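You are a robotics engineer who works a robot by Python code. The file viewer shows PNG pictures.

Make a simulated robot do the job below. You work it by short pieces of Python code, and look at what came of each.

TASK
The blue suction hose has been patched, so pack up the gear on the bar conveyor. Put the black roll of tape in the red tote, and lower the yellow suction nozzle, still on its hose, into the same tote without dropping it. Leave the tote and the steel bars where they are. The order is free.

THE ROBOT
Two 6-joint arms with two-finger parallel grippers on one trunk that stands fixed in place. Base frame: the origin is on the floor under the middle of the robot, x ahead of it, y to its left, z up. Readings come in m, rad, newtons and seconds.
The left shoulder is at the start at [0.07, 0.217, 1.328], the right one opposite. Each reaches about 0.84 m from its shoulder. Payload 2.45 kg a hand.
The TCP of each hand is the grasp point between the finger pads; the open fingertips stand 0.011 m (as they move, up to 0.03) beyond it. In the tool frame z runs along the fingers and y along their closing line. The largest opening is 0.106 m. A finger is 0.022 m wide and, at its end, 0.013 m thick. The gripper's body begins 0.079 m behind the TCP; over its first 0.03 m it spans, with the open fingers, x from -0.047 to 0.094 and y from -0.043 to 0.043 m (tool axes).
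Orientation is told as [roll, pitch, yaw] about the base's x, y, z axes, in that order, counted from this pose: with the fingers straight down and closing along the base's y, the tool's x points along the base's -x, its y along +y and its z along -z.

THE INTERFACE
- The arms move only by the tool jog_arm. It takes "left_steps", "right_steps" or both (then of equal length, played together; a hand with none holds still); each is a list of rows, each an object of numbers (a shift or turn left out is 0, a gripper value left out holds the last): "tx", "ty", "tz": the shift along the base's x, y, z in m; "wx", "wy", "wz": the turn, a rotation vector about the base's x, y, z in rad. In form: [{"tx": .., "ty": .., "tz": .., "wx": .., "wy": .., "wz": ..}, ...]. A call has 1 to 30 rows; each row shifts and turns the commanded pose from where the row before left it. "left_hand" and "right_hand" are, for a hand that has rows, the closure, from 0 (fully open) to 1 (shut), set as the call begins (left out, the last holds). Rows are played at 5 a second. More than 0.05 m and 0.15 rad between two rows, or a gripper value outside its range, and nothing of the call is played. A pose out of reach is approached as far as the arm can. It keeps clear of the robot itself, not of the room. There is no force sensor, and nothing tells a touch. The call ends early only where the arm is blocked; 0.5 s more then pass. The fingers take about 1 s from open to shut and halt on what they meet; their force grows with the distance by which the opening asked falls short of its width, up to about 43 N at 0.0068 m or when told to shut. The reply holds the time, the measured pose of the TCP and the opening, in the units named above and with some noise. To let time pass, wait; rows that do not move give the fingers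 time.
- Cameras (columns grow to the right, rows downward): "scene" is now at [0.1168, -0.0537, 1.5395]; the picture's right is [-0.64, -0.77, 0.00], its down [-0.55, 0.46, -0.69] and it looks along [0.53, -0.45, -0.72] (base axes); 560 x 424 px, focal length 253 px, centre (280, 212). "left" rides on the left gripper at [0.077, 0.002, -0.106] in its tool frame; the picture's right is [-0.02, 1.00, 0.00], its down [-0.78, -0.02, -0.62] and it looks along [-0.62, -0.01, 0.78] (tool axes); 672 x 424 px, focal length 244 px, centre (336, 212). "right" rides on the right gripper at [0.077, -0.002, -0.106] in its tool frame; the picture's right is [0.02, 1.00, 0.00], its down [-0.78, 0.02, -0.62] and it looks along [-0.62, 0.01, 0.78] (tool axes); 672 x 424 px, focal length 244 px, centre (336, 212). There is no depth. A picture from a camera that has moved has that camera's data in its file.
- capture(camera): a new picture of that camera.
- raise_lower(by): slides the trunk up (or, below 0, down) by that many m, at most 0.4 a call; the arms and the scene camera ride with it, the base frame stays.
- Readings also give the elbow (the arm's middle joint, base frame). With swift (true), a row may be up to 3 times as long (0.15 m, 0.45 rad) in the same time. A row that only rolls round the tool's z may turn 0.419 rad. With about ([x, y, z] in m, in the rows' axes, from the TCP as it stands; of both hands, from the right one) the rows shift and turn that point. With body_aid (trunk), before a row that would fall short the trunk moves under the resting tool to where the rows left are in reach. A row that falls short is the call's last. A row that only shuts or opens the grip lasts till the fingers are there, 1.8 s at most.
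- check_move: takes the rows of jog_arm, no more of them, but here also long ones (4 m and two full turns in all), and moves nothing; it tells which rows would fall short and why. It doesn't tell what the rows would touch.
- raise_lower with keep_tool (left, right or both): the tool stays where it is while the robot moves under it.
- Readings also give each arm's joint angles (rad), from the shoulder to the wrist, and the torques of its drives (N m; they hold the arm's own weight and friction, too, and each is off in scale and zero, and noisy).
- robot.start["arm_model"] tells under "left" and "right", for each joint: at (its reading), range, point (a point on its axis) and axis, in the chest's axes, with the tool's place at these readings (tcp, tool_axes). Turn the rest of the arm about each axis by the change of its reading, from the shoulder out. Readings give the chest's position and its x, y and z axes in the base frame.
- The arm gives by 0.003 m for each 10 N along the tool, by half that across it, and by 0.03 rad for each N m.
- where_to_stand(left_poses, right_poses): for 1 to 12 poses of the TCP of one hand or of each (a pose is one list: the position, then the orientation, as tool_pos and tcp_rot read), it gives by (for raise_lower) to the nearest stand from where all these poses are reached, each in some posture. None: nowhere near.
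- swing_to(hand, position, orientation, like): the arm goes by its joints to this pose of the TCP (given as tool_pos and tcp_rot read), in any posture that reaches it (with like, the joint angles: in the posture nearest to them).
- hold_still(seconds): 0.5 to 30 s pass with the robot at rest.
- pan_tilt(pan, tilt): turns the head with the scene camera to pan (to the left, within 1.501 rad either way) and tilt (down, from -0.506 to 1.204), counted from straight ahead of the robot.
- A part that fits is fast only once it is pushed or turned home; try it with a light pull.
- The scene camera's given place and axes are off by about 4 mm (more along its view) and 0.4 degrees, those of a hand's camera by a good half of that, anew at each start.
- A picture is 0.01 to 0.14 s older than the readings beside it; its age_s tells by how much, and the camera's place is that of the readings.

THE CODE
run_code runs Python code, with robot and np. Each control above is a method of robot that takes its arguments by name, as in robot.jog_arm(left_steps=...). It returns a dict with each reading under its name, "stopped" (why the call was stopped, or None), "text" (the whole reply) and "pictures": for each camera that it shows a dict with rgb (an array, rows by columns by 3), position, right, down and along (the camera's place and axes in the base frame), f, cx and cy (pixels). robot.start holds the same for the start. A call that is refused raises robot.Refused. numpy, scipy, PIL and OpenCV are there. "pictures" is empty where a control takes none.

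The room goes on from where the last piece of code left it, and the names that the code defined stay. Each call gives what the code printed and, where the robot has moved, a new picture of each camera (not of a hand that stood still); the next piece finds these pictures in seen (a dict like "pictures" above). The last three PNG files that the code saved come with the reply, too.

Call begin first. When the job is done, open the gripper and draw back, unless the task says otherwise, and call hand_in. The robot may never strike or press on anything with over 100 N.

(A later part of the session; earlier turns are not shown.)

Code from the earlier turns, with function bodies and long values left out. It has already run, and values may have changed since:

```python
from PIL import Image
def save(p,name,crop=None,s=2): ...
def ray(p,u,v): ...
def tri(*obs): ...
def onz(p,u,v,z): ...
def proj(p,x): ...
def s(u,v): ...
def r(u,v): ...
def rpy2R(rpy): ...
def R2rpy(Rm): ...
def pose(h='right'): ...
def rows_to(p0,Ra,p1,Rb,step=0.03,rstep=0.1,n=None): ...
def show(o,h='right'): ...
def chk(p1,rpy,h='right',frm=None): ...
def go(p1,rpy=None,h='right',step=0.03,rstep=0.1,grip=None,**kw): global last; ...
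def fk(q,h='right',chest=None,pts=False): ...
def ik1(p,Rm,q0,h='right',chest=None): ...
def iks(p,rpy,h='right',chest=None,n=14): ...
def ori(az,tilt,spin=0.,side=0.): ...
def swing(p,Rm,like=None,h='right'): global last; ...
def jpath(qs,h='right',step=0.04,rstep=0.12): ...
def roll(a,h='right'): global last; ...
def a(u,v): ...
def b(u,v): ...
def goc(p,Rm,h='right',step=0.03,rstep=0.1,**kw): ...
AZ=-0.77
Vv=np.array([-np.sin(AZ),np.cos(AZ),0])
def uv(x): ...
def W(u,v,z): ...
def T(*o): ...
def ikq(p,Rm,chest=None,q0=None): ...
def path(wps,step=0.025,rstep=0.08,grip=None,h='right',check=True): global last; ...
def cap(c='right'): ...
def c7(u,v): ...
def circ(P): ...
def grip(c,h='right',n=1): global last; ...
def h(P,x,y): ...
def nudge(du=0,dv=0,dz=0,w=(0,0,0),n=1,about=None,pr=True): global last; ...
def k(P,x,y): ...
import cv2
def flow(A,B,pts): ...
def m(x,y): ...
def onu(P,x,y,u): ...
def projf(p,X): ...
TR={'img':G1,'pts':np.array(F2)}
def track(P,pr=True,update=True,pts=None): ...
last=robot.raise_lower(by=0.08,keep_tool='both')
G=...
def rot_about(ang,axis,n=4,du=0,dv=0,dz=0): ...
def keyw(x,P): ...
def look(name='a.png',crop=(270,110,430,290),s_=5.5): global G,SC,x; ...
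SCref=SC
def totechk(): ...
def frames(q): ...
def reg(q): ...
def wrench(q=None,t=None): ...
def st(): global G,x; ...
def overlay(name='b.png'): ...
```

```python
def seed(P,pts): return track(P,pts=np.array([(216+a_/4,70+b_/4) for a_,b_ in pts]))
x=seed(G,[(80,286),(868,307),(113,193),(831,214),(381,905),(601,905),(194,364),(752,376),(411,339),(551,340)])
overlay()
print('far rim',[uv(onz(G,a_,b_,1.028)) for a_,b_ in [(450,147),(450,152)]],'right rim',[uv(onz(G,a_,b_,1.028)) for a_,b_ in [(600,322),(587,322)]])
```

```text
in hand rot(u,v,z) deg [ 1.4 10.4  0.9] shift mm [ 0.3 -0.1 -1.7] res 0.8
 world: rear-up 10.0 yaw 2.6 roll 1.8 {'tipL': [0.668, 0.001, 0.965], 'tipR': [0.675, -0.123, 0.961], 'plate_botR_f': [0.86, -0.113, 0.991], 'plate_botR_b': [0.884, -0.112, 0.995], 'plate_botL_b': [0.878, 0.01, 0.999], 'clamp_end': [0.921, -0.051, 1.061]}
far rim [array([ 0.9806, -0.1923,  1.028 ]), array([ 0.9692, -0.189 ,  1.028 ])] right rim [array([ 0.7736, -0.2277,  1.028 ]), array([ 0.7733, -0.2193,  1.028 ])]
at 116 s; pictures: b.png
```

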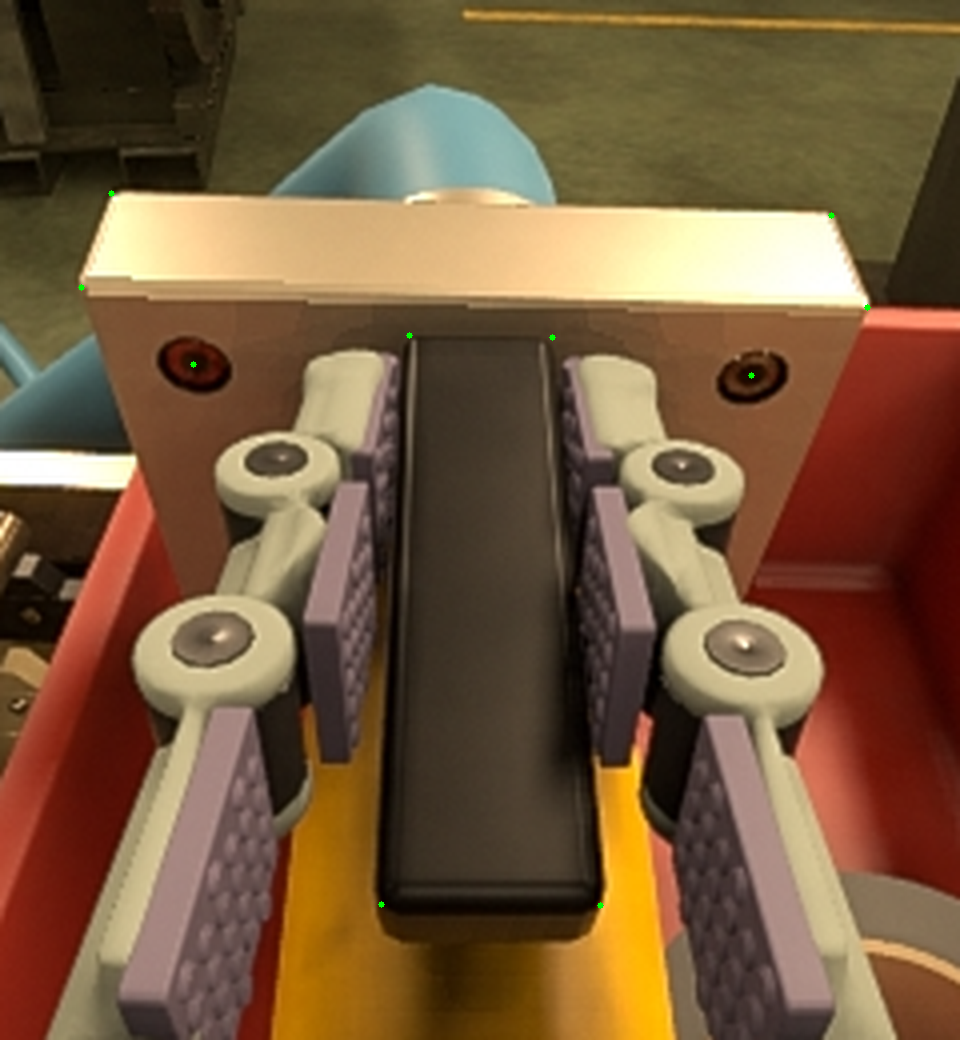

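```python
def tshift():
    global SC
    SC=cap('scene')
    pts=[(270+x_/5.5,110+y_/5.5) for x_,y_ in [(243,712),(245,830),(278,378),(630,404)]]
    f_=flow(SCref,SC,pts);b_=flow(SCref,SC,[(319,330),(250,196)])
    print('   tote',np.round(f_.astype(float),1).tolist(),'bg',np.round(b_.astype(float),1).tolist());return f_
nudge(dz=0.012,n=4);st();f0=tshift()
for i in range(3):
    nudge(du=-0.007,n=3);st();f1=tshift()
    if f1[1,1]-f0[1,1]>0.8: break
look();overlay()
```

```text
[ 0.8046 -0.0554  1.1077] [-0.086, 1.434, 2.317] 0.0237 [13.9, 16.93, 0.23, 3.35, -4.06, -3.08, -0.17] None
    ('F on hand (u,v,z)', array([  4.3,   6.2, -14.2]), 'M', array([0.3 , 0.93, 0.69]), 'dtau', array([ 5.3,  5.1, -0.1, -2.9, -2.7, -0.2]))
in hand rot(u,v,z) deg [ 1.7 12.5  0.8] shift mm [ 0.3 -0.1 -1.8] res 0.6
 world: rear-up 8.0 yaw 2.5 roll 2.2 {'tipL': [0.663, 0.002, 0.983], 'tipR': [0.669, -0.122, 0.978], 'plate_botR_f': [0.856, -0.112, 1.001], 'plate_botR_b': [0.879, -0.111, 1.005], 'plate_botL_b': [0.873, 0.01, 1.009], 'clamp_end': [0.919, -0.051, 1.069]}
   tote [[1.1, 3.6], [0.5, 3.7], [-0.5, 1.1], [0.4, 1.1]] bg [[-0.0, 1.0], [-0.0, -0.4]]
[ 0.7975 -0.0562  1.1081] [-0.086, 1.434, 2.317] 0.0246 [13.86, 17.08, 0.35, 2.96, -4.02, -3.33, -0.18] None
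    ('F on hand (u,v,z)', array([  5.4,   8.7, -16.9]), 'M', array([0.28, 0.36, 0.26]), 'dtau', array([ 5.4,  5.4, -0.3, -2.9, -2.9, -0.3]))
in hand rot(u,v,z) deg [ 1.7 12.4  0.9] shift mm [ 0.4 -0.  -1.8] res 0.4
 world: rear-up 8.0 yaw 2.5 roll 2.2 {'tipL': [0.656, 0.002, 0.982], 'tipR': [0.662, -0.122, 0.977], 'plate_botR_f': [0.848, -0.113, 1.0], 'plate_botR_b': [0.872, -0.112, 1.004], 'plate_botL_b': [0.866, 0.01, 1.008], 'clamp_end': [0.912, -0.051, 1.068]}
   tote [[1.2, 3.7], [0.4, 3.6], [-0.5, 1.1], [0.4, 1.2]] bg [[0.0, 1.0], [-0.0, -0.4]]
[ 0.7901 -0.0548  1.1082] [-0.086, 1.436, 2.317] 0.0246 [13.62, 16.57, 0.31, 2.23, -4.05, -3.39, -0.13] None
    ('F on hand (u,v,z)', array([  4.1,   9. , -16. ]), 'M', array([0.2 , 0.59, 0.07]), 'dtau', array([ 5.3,  5.1, -0.9, -2.9, -2.9, -0.2]))
in hand rot(u,v,z) deg [ 1.6 12.5  0.9] shift mm [ 0.3 -0.  -1.8] res 0.8
 world: rear-up 7.9 yaw 2.4 roll 2.1 {'tipL': [0.651, 0.003, 0.982], 'tipR': [0.657, -0.121, 0.977], 'plate_botR_f': [0.843, -0.112, 1.0], 'plate_botR_b': [0.867, -0.111, 1.003], 'plate_botL_b': [0.861, 0.011, 1.008], 'clamp_end': [0.907, -0.05, 1.068]}
   tote [[1.2, 3.7], [0.4, 3.7], [-0.5, 1.2], [0.4, 1.1]] bg [[-0.1, 1.0], [-0.0, -0.4]]
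[ 0.7846 -0.0552  1.1085] [-0.08, 1.438, 2.318] 0.0246 [12.63, 15.53, 0.23, 2.65, -3.88, -3.34, -0.17] None
    ('F on hand (u,v,z)', array([  7.2,   8.7, -15.4]), 'M', array([ 0.23,  0.54, -0.01]), 'dtau', array([ 4.4,  4.3, -0.2, -2.7, -2.8, -0.2]))
in hand rot(u,v,z) deg [ 1.5 12.4  0.9] shift mm [ 0.4 -0.  -1.8] res 0.4
 world: rear-up 8.3 yaw 2.3 roll 2.0 {'tipL': [0.646, 0.003, 0.982], 'tipR': [0.651, -0.121, 0.978], 'plate_botR_f': [0.838, -0.112, 1.002], 'plate_botR_b': [0.861, -0.111, 1.005], 'plate_botL_b': [0.856, 0.011, 1.01], 'clamp_end': [0.901, -0.05, 1.07]}
   tote [[1.2, 3.8], [0.5, 3.7], [-0.4, 1.4], [0.4, 1.1]] bg [[-0.1, 1.0], [-0.0, -0.4]]
in hand rot(u,v,z) deg [ 1.5 12.5  0.9] shift mm [ 0.4 -0.1 -1.8] res 0.6
 world: rear-up 8.2 yaw 2.3 roll 2.0 {'tipL': [0.645, 0.003, 0.982], 'tipR': [0.651, -0.121, 0.978], 'plate_botR_f': [0.837, -0.112, 1.002], 'plate_botR_b': [0.861, -0.111, 1.005], 'plate_botL_b': [0.855, 0.011, 1.009], 'clamp_end': [0.901, -0.05, 1.07]}
at 120 s; pictures: scene, right, a.png, b.png
```

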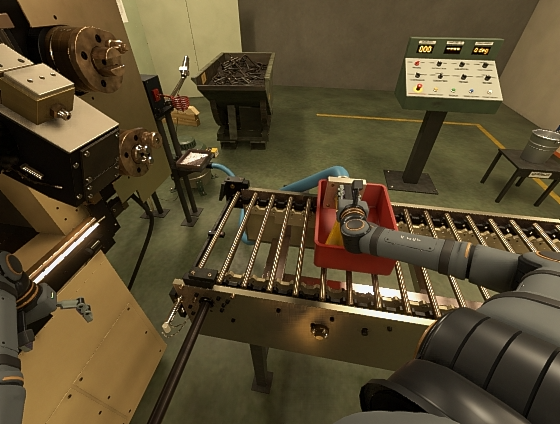

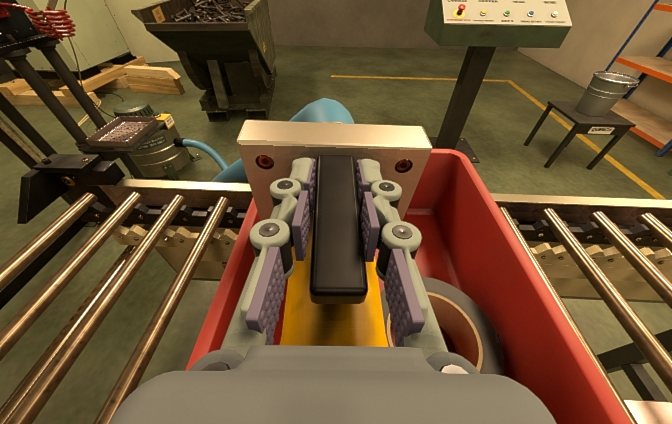

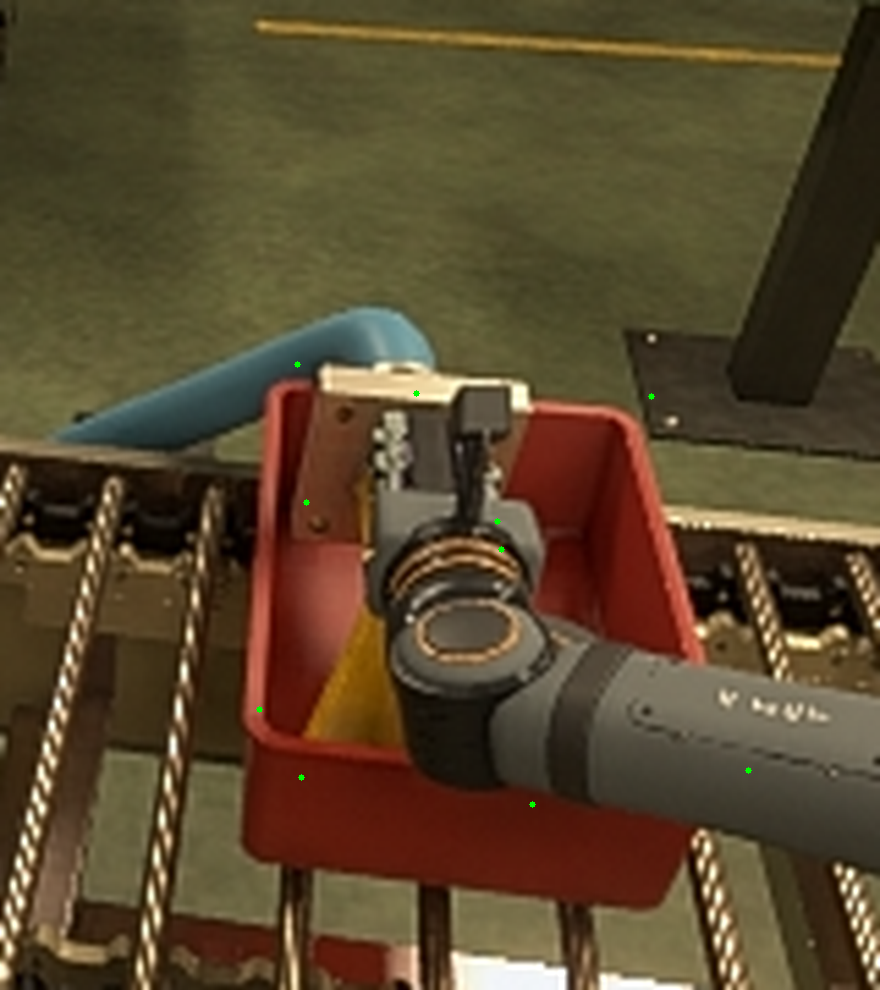

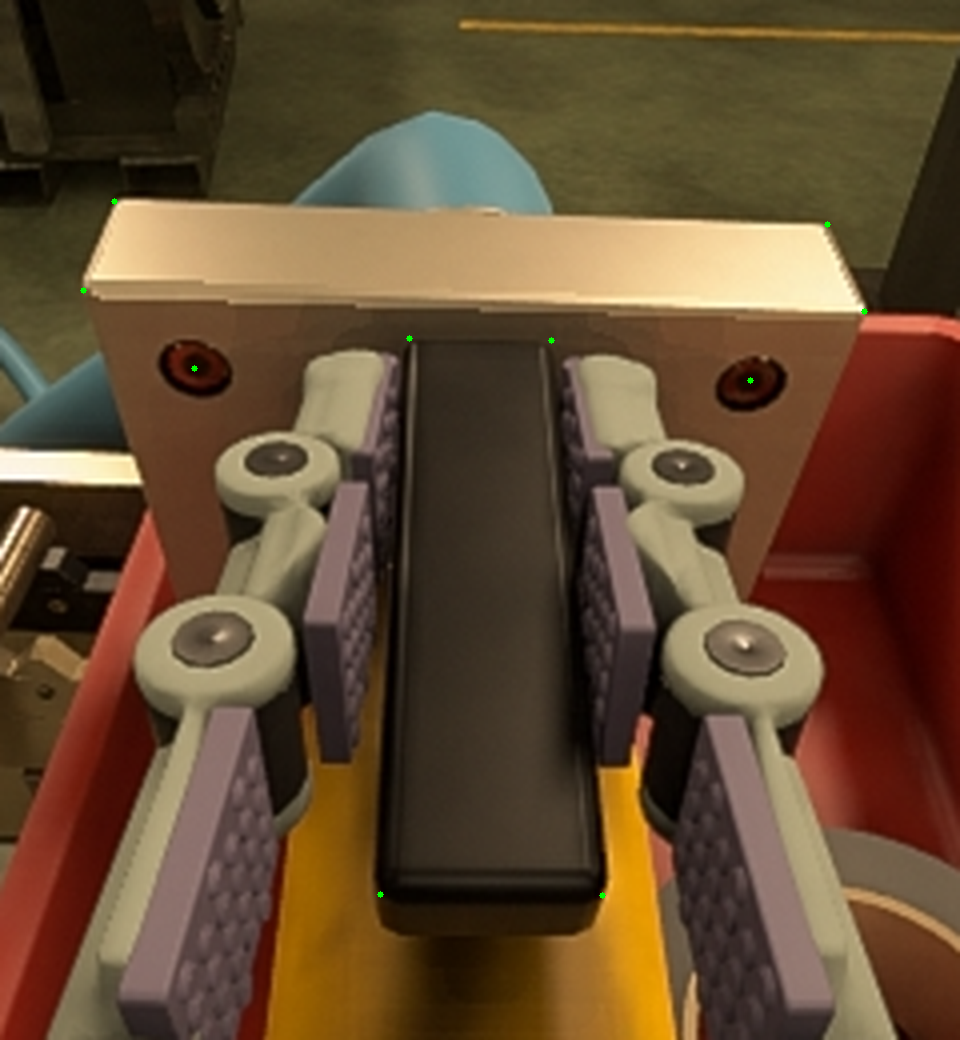

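```python
print(last['right_joint angles'])
rot_about(-0.06,Vv,n=5,du=-0.008,dz=-0.002);st();tshift();print(last['right_joint angles'])
nudge(dz=-0.012,n=4);st();tshift()
look();overlay()
```

```text
[-0.412, 1.258, 0.0, 1.868, -0.457, -1.026, -1.276]
[ 0.7758 -0.0563  1.1056] [-0.123, 1.502, 2.276] 0.0246 [13.7, 14.99, 0.31, 3.84, -4.15, -3.52, -0.21] None
    ('F on hand (u,v,z)', array([  1.7,   0.7, -12.2]), 'M', array([0.35, 1.38, 1.73]), 'dtau', array([ 5.8,  4. ,  0.3, -3. , -3. , -0.3]))
in hand rot(u,v,z) deg [ 1.5 12.7  0.8] shift mm [ 0.3 -0.1 -1.6] res 3.5
 world: rear-up 11.5 yaw 2.2 roll 1.7 {'tipL': [0.645, 0.002, 0.971], 'tipR': [0.65, -0.122, 0.968], 'plate_botR_f': [0.835, -0.114, 1.002], 'plate_botR_b': [0.858, -0.113, 1.007], 'plate_botL_b': [0.853, 0.009, 1.011], 'clamp_end': [0.895, -0.052, 1.074]}
   tote [[1.3, 4.3], [0.5, 4.1], [-0.5, 0.9], [0.4, 1.2]] bg [[-0.1, 0.9], [-0.1, -0.4]]
[-0.407, 1.169, 0.0, 1.862, -0.595, -1.028, -1.272]
[ 0.7747 -0.0581  1.0954] [-0.133, 1.511, 2.255] 0.0241 [13.21, 14.62, 0.28, 5.14, -3.79, -2.46, -0.21] None
    ('F on hand (u,v,z)', array([-1.1, -2. , -9.6]), 'M', array([0.34, 1.23, 1.56]), 'dtau', array([ 5.5,  3.8,  1. , -2.6, -2. , -0.3]))
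in hand rot(u,v,z) deg [ 1.2 12.9  0.8] shift mm [ 0.2 -0.1 -1.4] res 4.7
 world: rear-up 11.8 yaw 1.6 roll 1.4 {'tipL': [0.644, 0.002, 0.961], 'tipR': [0.648, -0.122, 0.958], 'plate_botR_f': [0.833, -0.116, 0.994], 'plate_botR_b': [0.856, -0.115, 0.998], 'plate_botL_b': [0.852, 0.006, 1.001], 'clamp_end': [0.893, -0.055, 1.065]}
   tote [[1.1, 4.4], [0.3, 4.1], [-0.7, 1.7], [0.2, 1.3]] bg [[-0.0, 0.7], [-0.1, -0.3]]
in hand rot(u,v,z) deg [ 1.2 13.   0.8] shift mm [ 0.2 -0.1 -1.4] res 0.3
 world: rear-up 11.8 yaw 1.6 roll 1.4 {'tipL': [0.644, 0.002, 0.961], 'tipR': [0.648, -0.122, 0.958], 'plate_botR_f': [0.833, -0.116, 0.993], 'plate_botR_b': [0.856, -0.115, 0.998], 'plate_botL_b': [0.852, 0.006, 1.001], 'clamp_end': [0.893, -0.055, 1.065]}
at 122 s; pictures: scene, right, a.png, b.png
```

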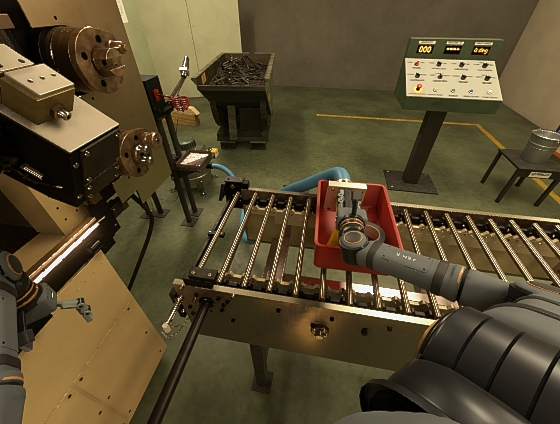

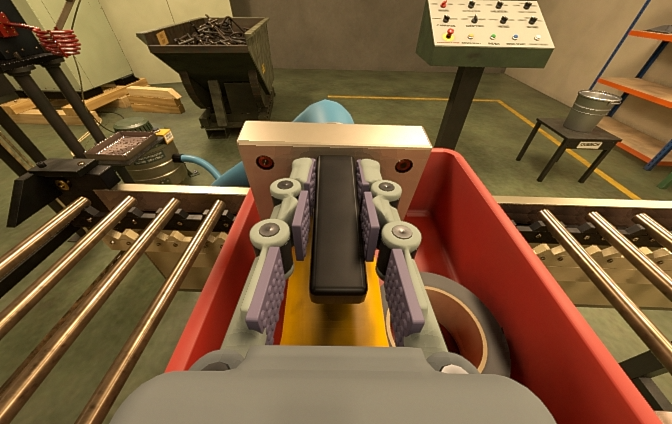

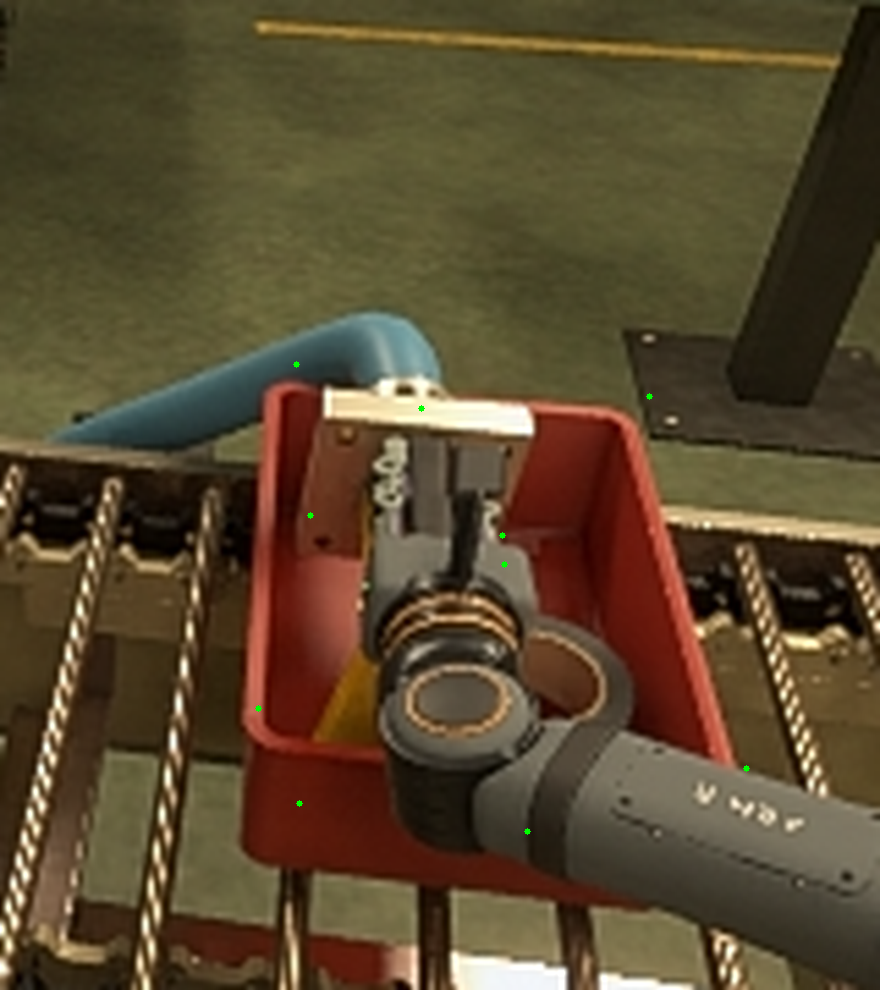

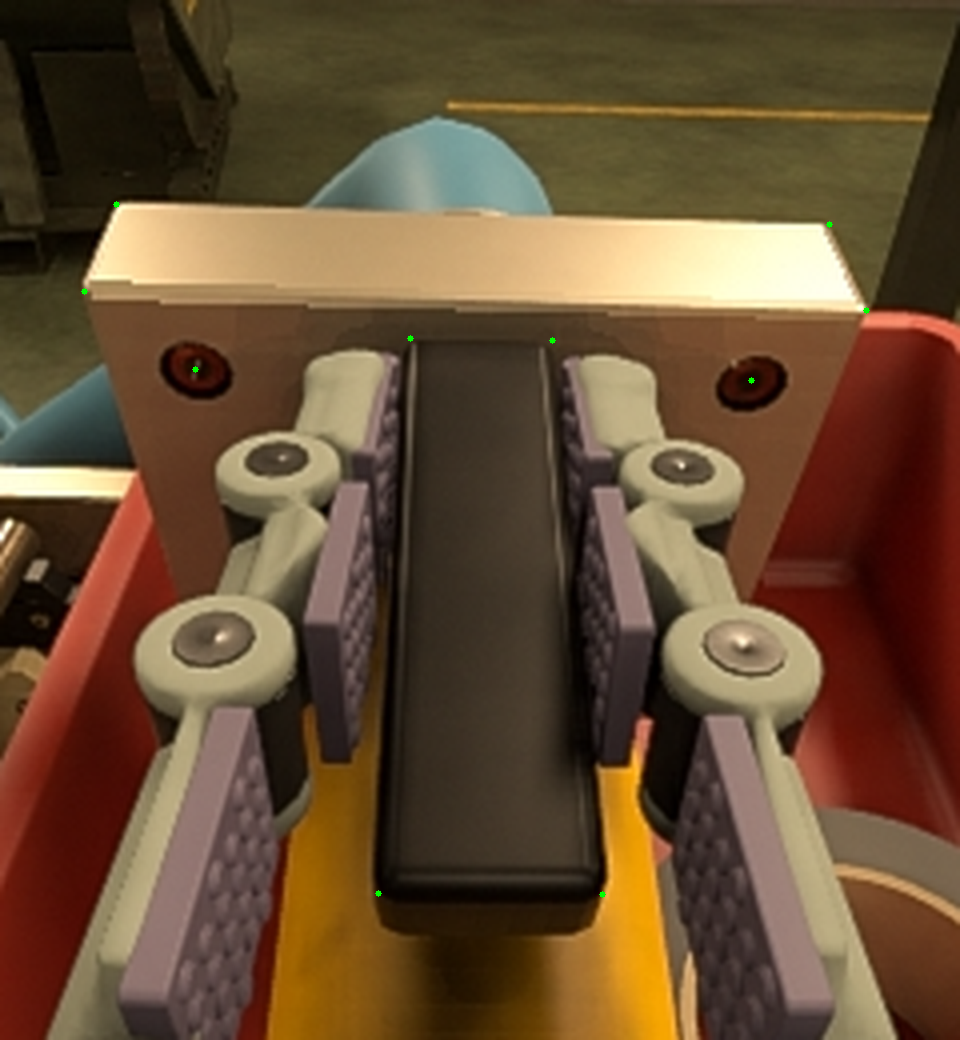

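```python
rot_about(0.02,Vv,n=4,dz=-0.012,du=0.002);st();tshift()
for i in range(2):
    rot_about(0.05,Vv,n=4,dz=-0.008,du=0.001);st();tshift()
    if wrench()[1][2]>-2: break
look();overlay()
```

```text
[ 0.7762 -0.0584  1.0846] [-0.061, 1.523, 2.327] 0.0241 [10.95, 13.41, 0.2, 5.08, -2.62, -1.9, -0.15] None
    ('F on hand (u,v,z)', array([-0.6,  0.7, -7. ]), 'M', array([0.25, 0.42, 0.83]), 'dtau', array([ 3.3,  2.6,  0.4, -1.5, -1.4, -0.2]))
in hand rot(u,v,z) deg [ 1.1 12.7  0.9] shift mm [ 0.4 -0.  -1.6] res 2.8
 world: rear-up 12.7 yaw 1.8 roll 1.0 {'tipL': [0.648, 0.001, 0.948], 'tipR': [0.652, -0.123, 0.946], 'plate_botR_f': [0.836, -0.116, 0.984], 'plate_botR_b': [0.86, -0.116, 0.99], 'plate_botL_b': [0.855, 0.006, 0.992], 'clamp_end': [0.895, -0.054, 1.057]}
   tote [[1.2, 4.3], [0.3, 4.0], [-0.7, 1.7], [0.2, 1.4]] bg [[0.0, 0.2], [-0.0, -0.2]]
[ 0.7782 -0.059   1.0786] [-0.036, 1.474, 2.353] 0.0241 [9.95, 12.7, 0.32, 4.15, -2.17, -1.94, -0.22] None
    ('F on hand (u,v,z)', array([-1. ,  0.5, -4.7]), 'M', array([0.39, 0.31, 1.12]), 'dtau', array([ 2.2,  1.8, -0.4, -1. , -1.5, -0.3]))
in hand rot(u,v,z) deg [0.4 7.9 1. ] shift mm [ 0.5 -0.1 -2.7] res 0.7
 world: rear-up 14.8 yaw 1.9 roll 0.3 {'tipL': [0.654, -0.003, 0.934], 'tipR': [0.658, -0.127, 0.933], 'plate_botR_f': [0.841, -0.12, 0.978], 'plate_botR_b': [0.864, -0.119, 0.984], 'plate_botL_b': [0.86, 0.003, 0.985], 'clamp_end': [0.897, -0.057, 1.052]}
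   tote [[1.3, 4.3], [0.4, 4.0], [-0.8, 1.6], [0.1, 1.4]] bg [[-0.1, 0.3], [0.0, -0.2]]
[ 0.7789 -0.059   1.0717] [-0.019, 1.426, 2.375] 0.0241 [8.15, 12.08, 0.38, 4.3, -1.62, -1.58, -0.21] None
    ('F on hand (u,v,z)', array([ 4.1,  3.7, -5.3]), 'M', array([ 0.34, -0.41,  0.3 ]), 'dtau', array([ 0.3,  1. , -0.1, -0.5, -1.2, -0.3]))
in hand rot(u,v,z) deg [0.5 4.1 1. ] shift mm [ 0.5 -0.1 -3.3] res 0.9
 world: rear-up 15.7 yaw 2.0 roll 0.4 {'tipL': [0.659, -0.001, 0.923], 'tipR': [0.663, -0.125, 0.922], 'plate_botR_f': [0.845, -0.118, 0.971], 'plate_botR_b': [0.868, -0.117, 0.977], 'plate_botL_b': [0.864, 0.005, 0.978], 'clamp_end': [0.9, -0.055, 1.045]}
   tote [[1.2, 4.2], [0.4, 4.0], [-0.8, 1.6], [0.1, 1.4]] bg [[-0.1, 0.3], [-0.0, -0.2]]
in hand rot(u,v,z) deg [0.5 4.  1. ] shift mm [ 0.5 -0.1 -3.3] res 0.1
 world: rear-up 15.8 yaw 2.0 roll 0.4 {'tipL': [0.659, -0.001, 0.923], 'tipR': [0.664, -0.125, 0.922], 'plate_botR_f': [0.845, -0.118, 0.971], 'plate_botR_b': [0.868, -0.117, 0.977], 'plate_botL_b': [0.864, 0.005, 0.978], 'clamp_end': [0.9, -0.055, 1.045]}
at 126 s; pictures: scene, right, a.png, b.png
```

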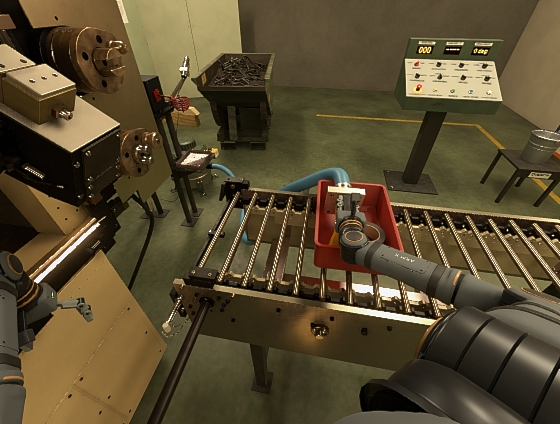

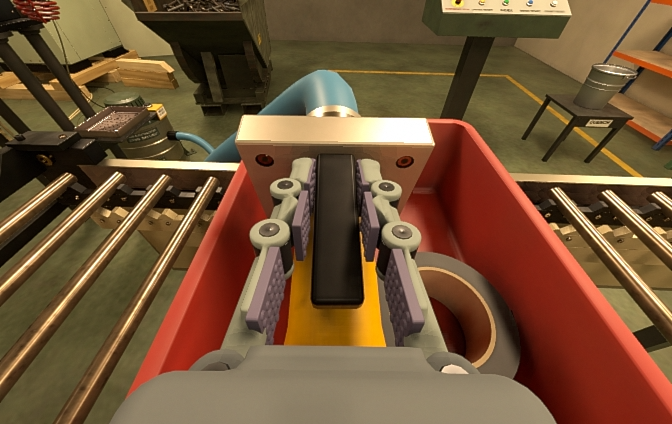

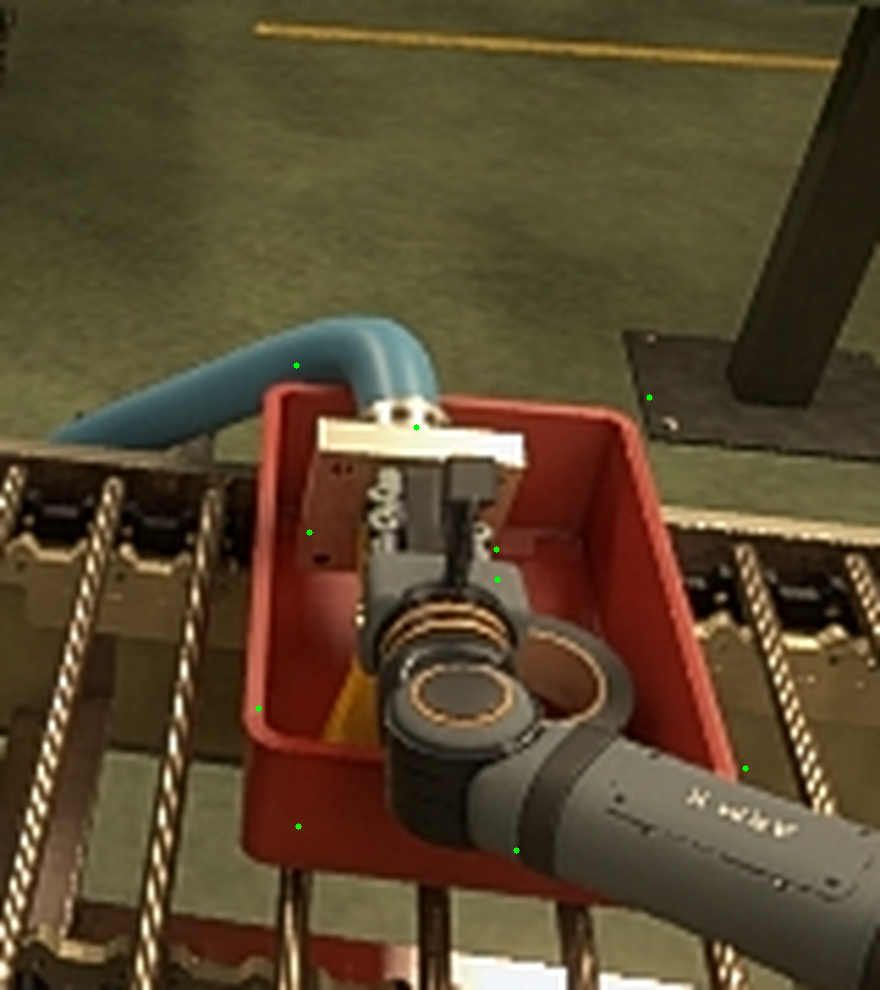

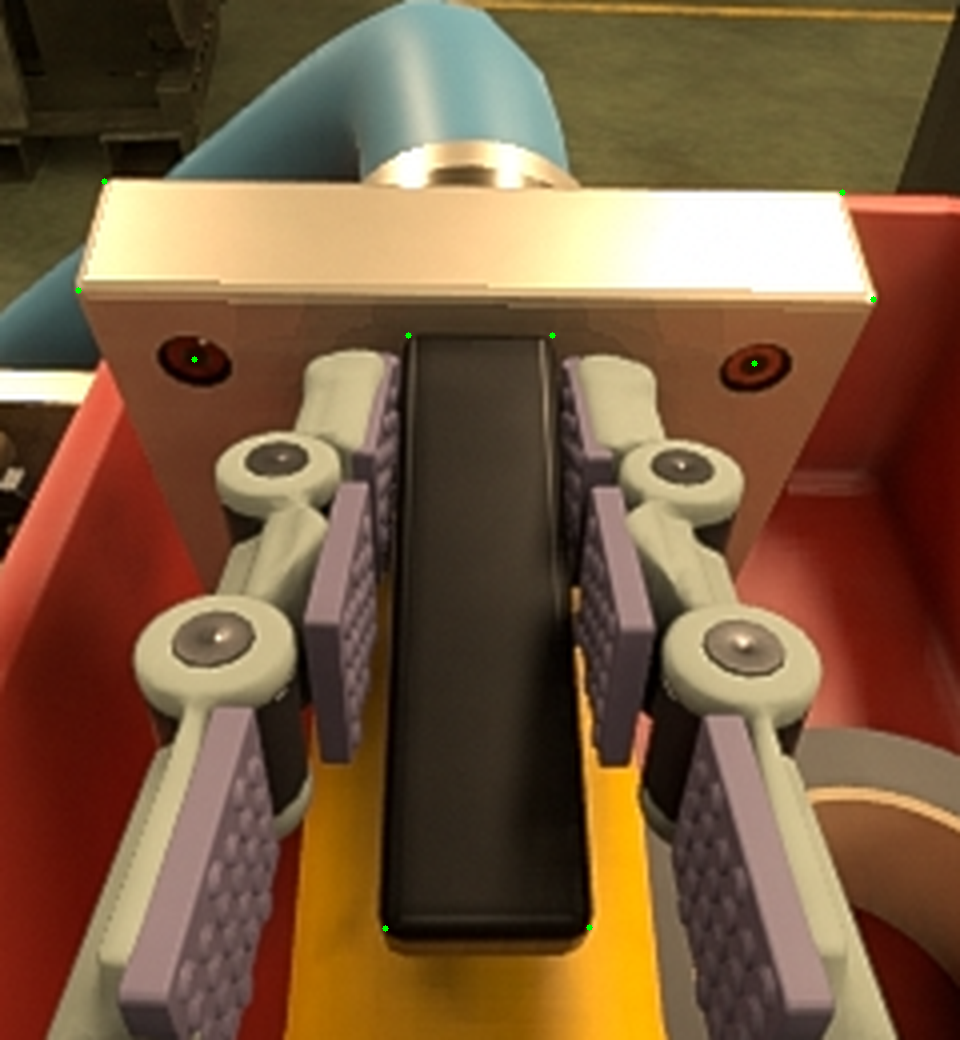

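```python
def about_tip(ang,dz=0.):
    kw=keyw(x,G);tip=(kw['tipL']+kw['tipR'])/2;p,_=pose()
    nudge(dz=dz,w=Vv*ang,n=3,about=tip-p)
def mtip():
    w_=wrench();F_=w_[1];M_=w_[3];kw=keyw(x,G);r_=uv(pose()[0]-(kw['tipL']+kw['tipR'])/2)
    return -(M_[1]+r_[2]*F_[0]-r_[0]*F_[2])
print('hand moment about mouth (+ = pressing rear down)',round(mtip(),2))
for i in range(3):
    about_tip(0.025,dz=-0.002);st();tshift();print('  Mtip',round(mtip(),2))
    if mtip()>0.0 and wrench()[1][2]>-1: break
look();overlay()
```

```text
hand moment about mouth (+ = pressing rear down) -0.82
[ 0.7812 -0.0588  1.0716] [0.011, 1.412, 2.396] 0.0241 [3.75, 7.89, 0.26, 1.04, 0.44, -1.19, 0.14] None
    ('F on hand (u,v,z)', array([-0.8,  2.1,  9.2]), 'M', array([0.03, 0.15, 0.67]), 'dtau', array([-4.2, -3.3, -3.5,  1.6, -0.9,  0.1]))
in hand rot(u,v,z) deg [0.4 3.1 1. ] shift mm [ 0.6 -0.1 -3.6] res 0.8
 world: rear-up 15.8 yaw 1.9 roll 0.1 {'tipL': [0.659, -0.002, 0.921], 'tipR': [0.663, -0.126, 0.921], 'plate_botR_f': [0.845, -0.119, 0.969], 'plate_botR_b': [0.868, -0.118, 0.976], 'plate_botL_b': [0.864, 0.004, 0.976], 'clamp_end': [0.9, -0.056, 1.043]}
   tote [[1.3, 4.1], [0.3, 3.8], [-0.9, 1.8], [-0.1, 1.7]] bg [[0.0, 0.2], [0.0, 0.2]]
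  Mtip 1.07
in hand rot(u,v,z) deg [0.4 3.2 1. ] shift mm [ 0.6 -0.1 -3.6] res 0.1
 world: rear-up 15.7 yaw 1.9 roll 0.1 {'tipL': [0.659, -0.002, 0.921], 'tipR': [0.663, -0.126, 0.921], 'plate_botR_f': [0.845, -0.119, 0.969], 'plate_botR_b': [0.868, -0.118, 0.976], 'plate_botL_b': [0.864, 0.004, 0.976], 'clamp_end': [0.9, -0.056, 1.043]}
at 126 s; pictures: scene, a.png, b.png
```

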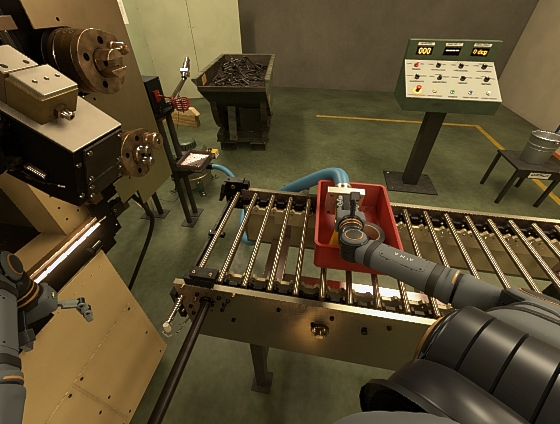

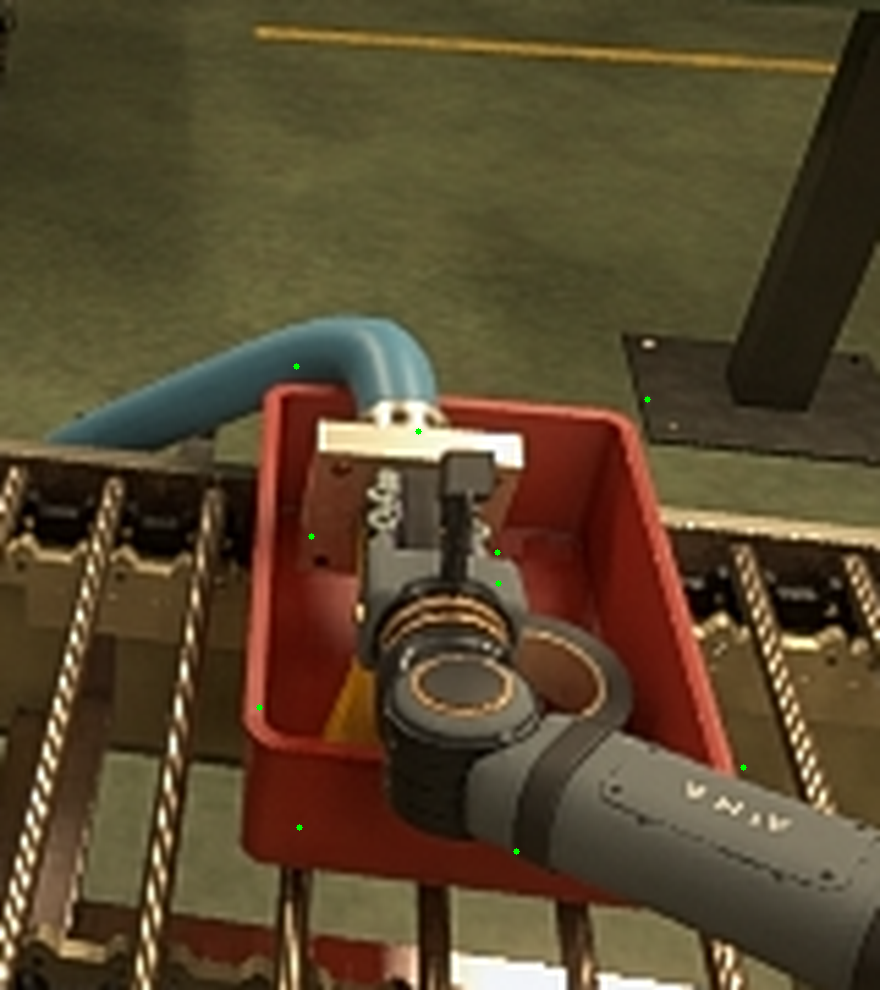

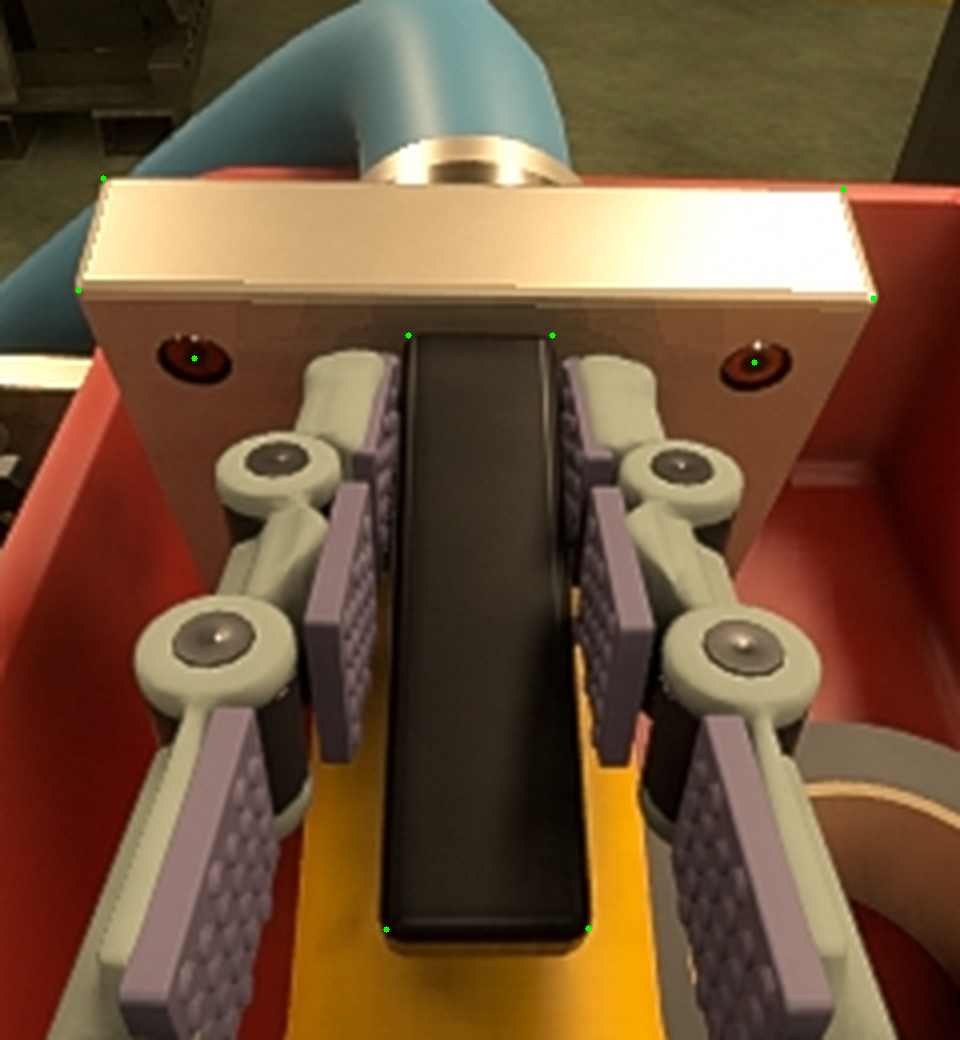

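```python
nudge(dz=0.002,n=2);st();print('Mtip',round(mtip(),2))
grip(0.80);st();tshift()
grip(0.74);st();tshift()
grip(0.55);st();tshift()
last=robot.hold_still(seconds=2)
look();overlay()
```

```text
[ 0.7812 -0.0588  1.0717] [0.005, 1.41, 2.389] 0.0241 [4.41, 9.5, 0.17, 1.86, 0.11, -1.39, 0.08] None
    ('F on hand (u,v,z)', array([3.3, 7.2, 2.1]), 'M', array([-0.03, -0.84, -0.26]), 'dtau', array([-3.6, -1.6, -2.6,  1.3, -1.1,  0. ]))
in hand rot(u,v,z) deg [0.4 2.9 1. ] shift mm [ 0.6 -0.1 -3.7] res 0.3
 world: rear-up 16.0 yaw 1.9 roll 0.1 {'tipL': [0.66, -0.002, 0.92], 'tipR': [0.664, -0.126, 0.92], 'plate_botR_f': [0.845, -0.119, 0.969], 'plate_botR_b': [0.868, -0.118, 0.976], 'plate_botL_b': [0.864, 0.004, 0.976], 'clamp_end': [0.9, -0.056, 1.044]}
Mtip 0.59
t 127.5 stopped None pos [0.5204, -0.5861, 1.0719] rot [0.012, 1.399, 2.4] w 0.0241
  q [-0.319, 1.037, 0.0, 1.784, -0.524, -0.927, -1.442] tau [5.5, 9.41, 0.35, 1.99, -0.07, -1.09, -0.04] elbow [0.0482, -0.4717, 1.1907] chest [0.0034, -0.0018, 1.3446]
    ('F on hand (u,v,z)', array([-1.2,  1.4,  4.7]), 'M', array([ 0.22, -0.35,  0.63]), 'dtau', array([-2.5, -1.8, -2.5,  1.1, -0.8, -0.1]))
in hand rot(u,v,z) deg [0.3 1.9 1.1] shift mm [ 0.8 -0.1 -3.9] res 0.4
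 world: rear-up 16.3 yaw 1.9 roll -0.1 {'tipL': [0.663, -0.002, 0.92], 'tipR': [0.667, -0.126, 0.92], 'plate_botR_f': [0.849, -0.119, 0.97], 'plate_botR_b': [0.872, -0.118, 0.977], 'plate_botL_b': [0.868, 0.004, 0.977], 'clamp_end': [0.903, -0.056, 1.045]}
   tote [[1.2, 4.0], [0.4, 3.7], [-0.9, 1.8], [-0.2, 1.7]] bg [[0.0, -0.1], [0.0, 0.2]]
t 129.6 stopped None pos [0.5194, -0.5881, 1.0672] rot [-0.009, 1.364, 2.37] w 0.0283
  q [-0.325, 1.052, 0.0, 1.789, -0.471, -0.934, -1.452] tau [7.93, 11.3, 0.21, 3.79, -1.24, -0.82, 0.08] elbow [0.0502, -0.472, 1.1963] chest [0.0038, -0.0014, 1.3448]
    ('F on hand (u,v,z)', array([ 0.5,  1.2, -0.4]), 'M', array([0.05, 0.1 , 0.28]), 'dtau', array([-0.1,  0.1, -0.5, -0.1, -0.6,  0. ]))
in hand rot(u,v,z) deg [3.6 2.2 4.1] shift mm [10.4  2.4 -0.3] res 115.4
 world: rear-up 14.3 yaw 4.6 roll 2.5 {'tipL': [0.664, -0.004, 0.93], 'tipR': [0.676, -0.127, 0.924], 'plate_botR_f': [0.858, -0.112, 0.968], 'plate_botR_b': [0.881, -0.11, 0.974], 'plate_botL_b': [0.87, 0.012, 0.979], 'clamp_end': [0.911, -0.049, 1.043]}
   tote [[1.3, 4.2], [0.4, 3.8], [-0.8, 1.6], [0.1, 1.6]] bg [[-0.0, 0.1], [0.1, 0.0]]
t 131.2 stopped None pos [0.5215, -0.59, 1.0647] rot [-0.012, 1.364, 2.358] w 0.0473
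  q [-0.304, 1.026, 0.0, 1.775, -0.476, -0.927, -1.477] tau [7.92, 10.79, 0.25, 4.35, -1.28, -0.11, 0.03] elbow [0.0533, -0.4729, 1.1874] chest [0.0034, -0.0017, 1.3448]
    ('F on hand (u,v,z)', array([-1.2, -1.9,  2.7]), 'M', array([0.1 , 0.63, 0.27]), 'dtau', array([-0.2, -0.5, -0.2, -0.1,  0.1, -0. ]))
in hand rot(u,v,z) deg [ 3.4 -0.1  4.3] shift mm [ 9.9  3.1 -0.5] res 59.9
 world: rear-up 16.5 yaw 4.3 roll 2.2 {'tipL': [0.67, -0.002, 0.92], 'tipR': [0.681, -0.126, 0.915], 'plate_botR_f': [0.861, -0.111, 0.966], 'plate_botR_b': [0.884, -0.109, 0.973], 'plate_botL_b': [0.874, 0.012, 0.977], 'clamp_end': [0.912, -0.048, 1.043]}
   tote [[1.0, 4.1], [0.2, 3.8], [-1.0, 1.6], [-0.1, 1.6]] bg [[-0.0, -0.0], [-0.1, -0.0]]
in hand rot(u,v,z) deg [3.2 1.2 4. ] shift mm [9.6 3.1 1. ] res 42.0
 world: rear-up 15.1 yaw 4.1 roll 2.1 {'tipL': [0.666, -0.002, 0.925], 'tipR': [0.676, -0.126, 0.92], 'plate_botR_f': [0.858, -0.112, 0.967], 'plate_botR_b': [0.881, -0.11, 0.973], 'plate_botL_b': [0.871, 0.012, 0.977], 'clamp_end': [0.91, -0.049, 1.042]}
at 133 s; pictures: scene, right, a.png, b.png
```

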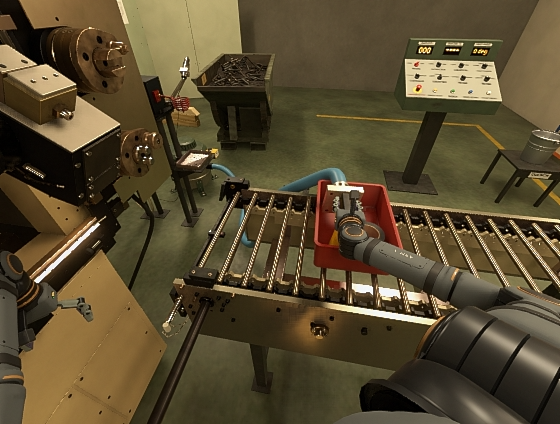

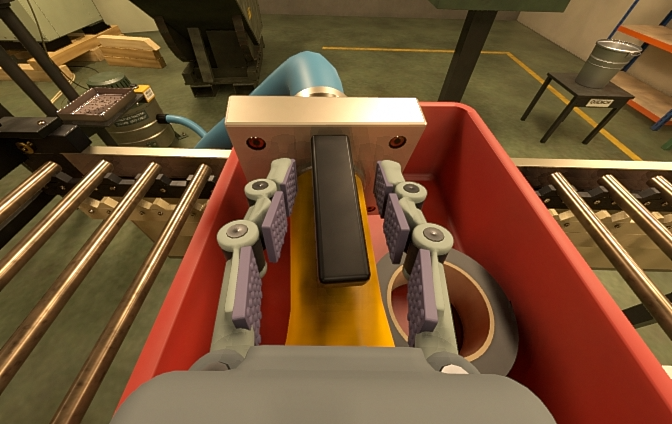

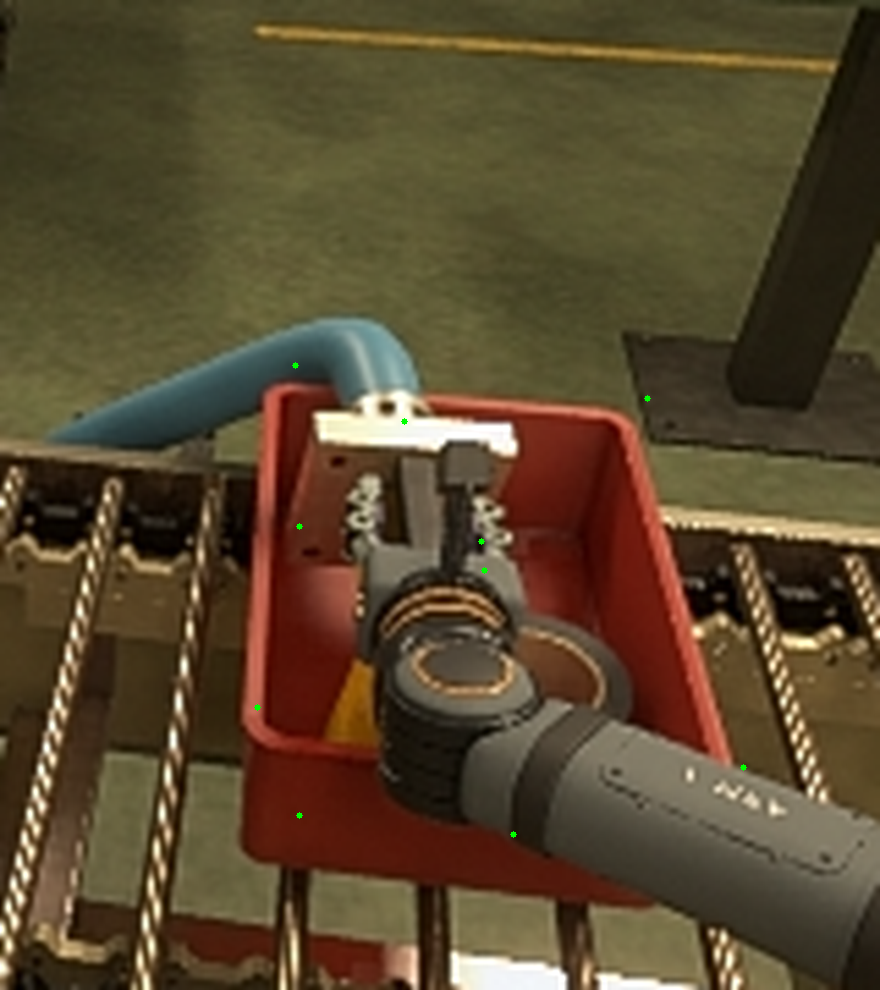

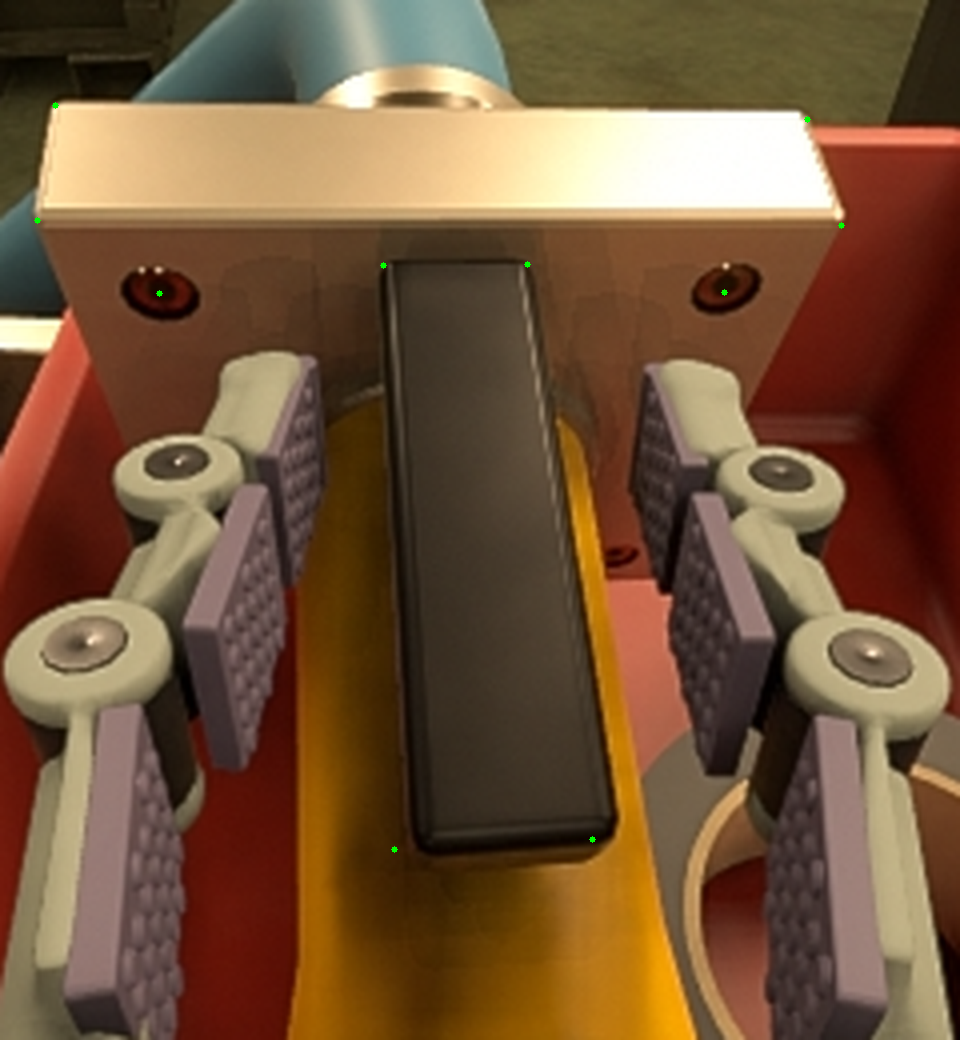

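```python
p,Rm=pose()
path([(p+W(-0.003,0.002,0.03),Rm),(W(0.80,-0.05,1.17),ori(AZ,1.1,np.pi))],step=0.012,rstep=0.05)
path([(W(0.83,-0.05,1.19),ori(AZ,0.8,np.pi))],grip=0.0)
E1=cap();save(E1,'b.png',None,2);tshift()
save(SC,'a.png',(200,130,430,300),4.5)
```

```text
right hand would fall short: row 6, 7, 8, 9, 10 (row 6: the arm can't take that pose from this posture; short by 0.007 m and 0.017 rad; the last pose is in reach with the trunk moved by 0.05 m; with body_aid the robot looks for a place from which the rows are in reach)
t 135.8 stopped None pos [0.561, -0.6134, 1.1892] rot [0.007, 0.801, 2.379] w 0.1055
  q [0.325, 1.157, 0.0, 1.614, 0.602, -1.335, -2.365] tau [11.11, 12.11, 0.3, 4.0, -0.83, 0.78, 0.09] elbow [0.1351, -0.4902, 1.2439] chest [0.0045, -0.0033, 1.3504]
  uvz [ 0.8298 -0.0498  1.1892]
   tote [[0.9, 5.3], [0.1, 4.7], [-1.0, 2.5], [-0.3, 2.7]] bg [[0.2, 0.8], [0.0, 0.9]]
at 136 s; pictures: scene, right, b.png, a.png
```

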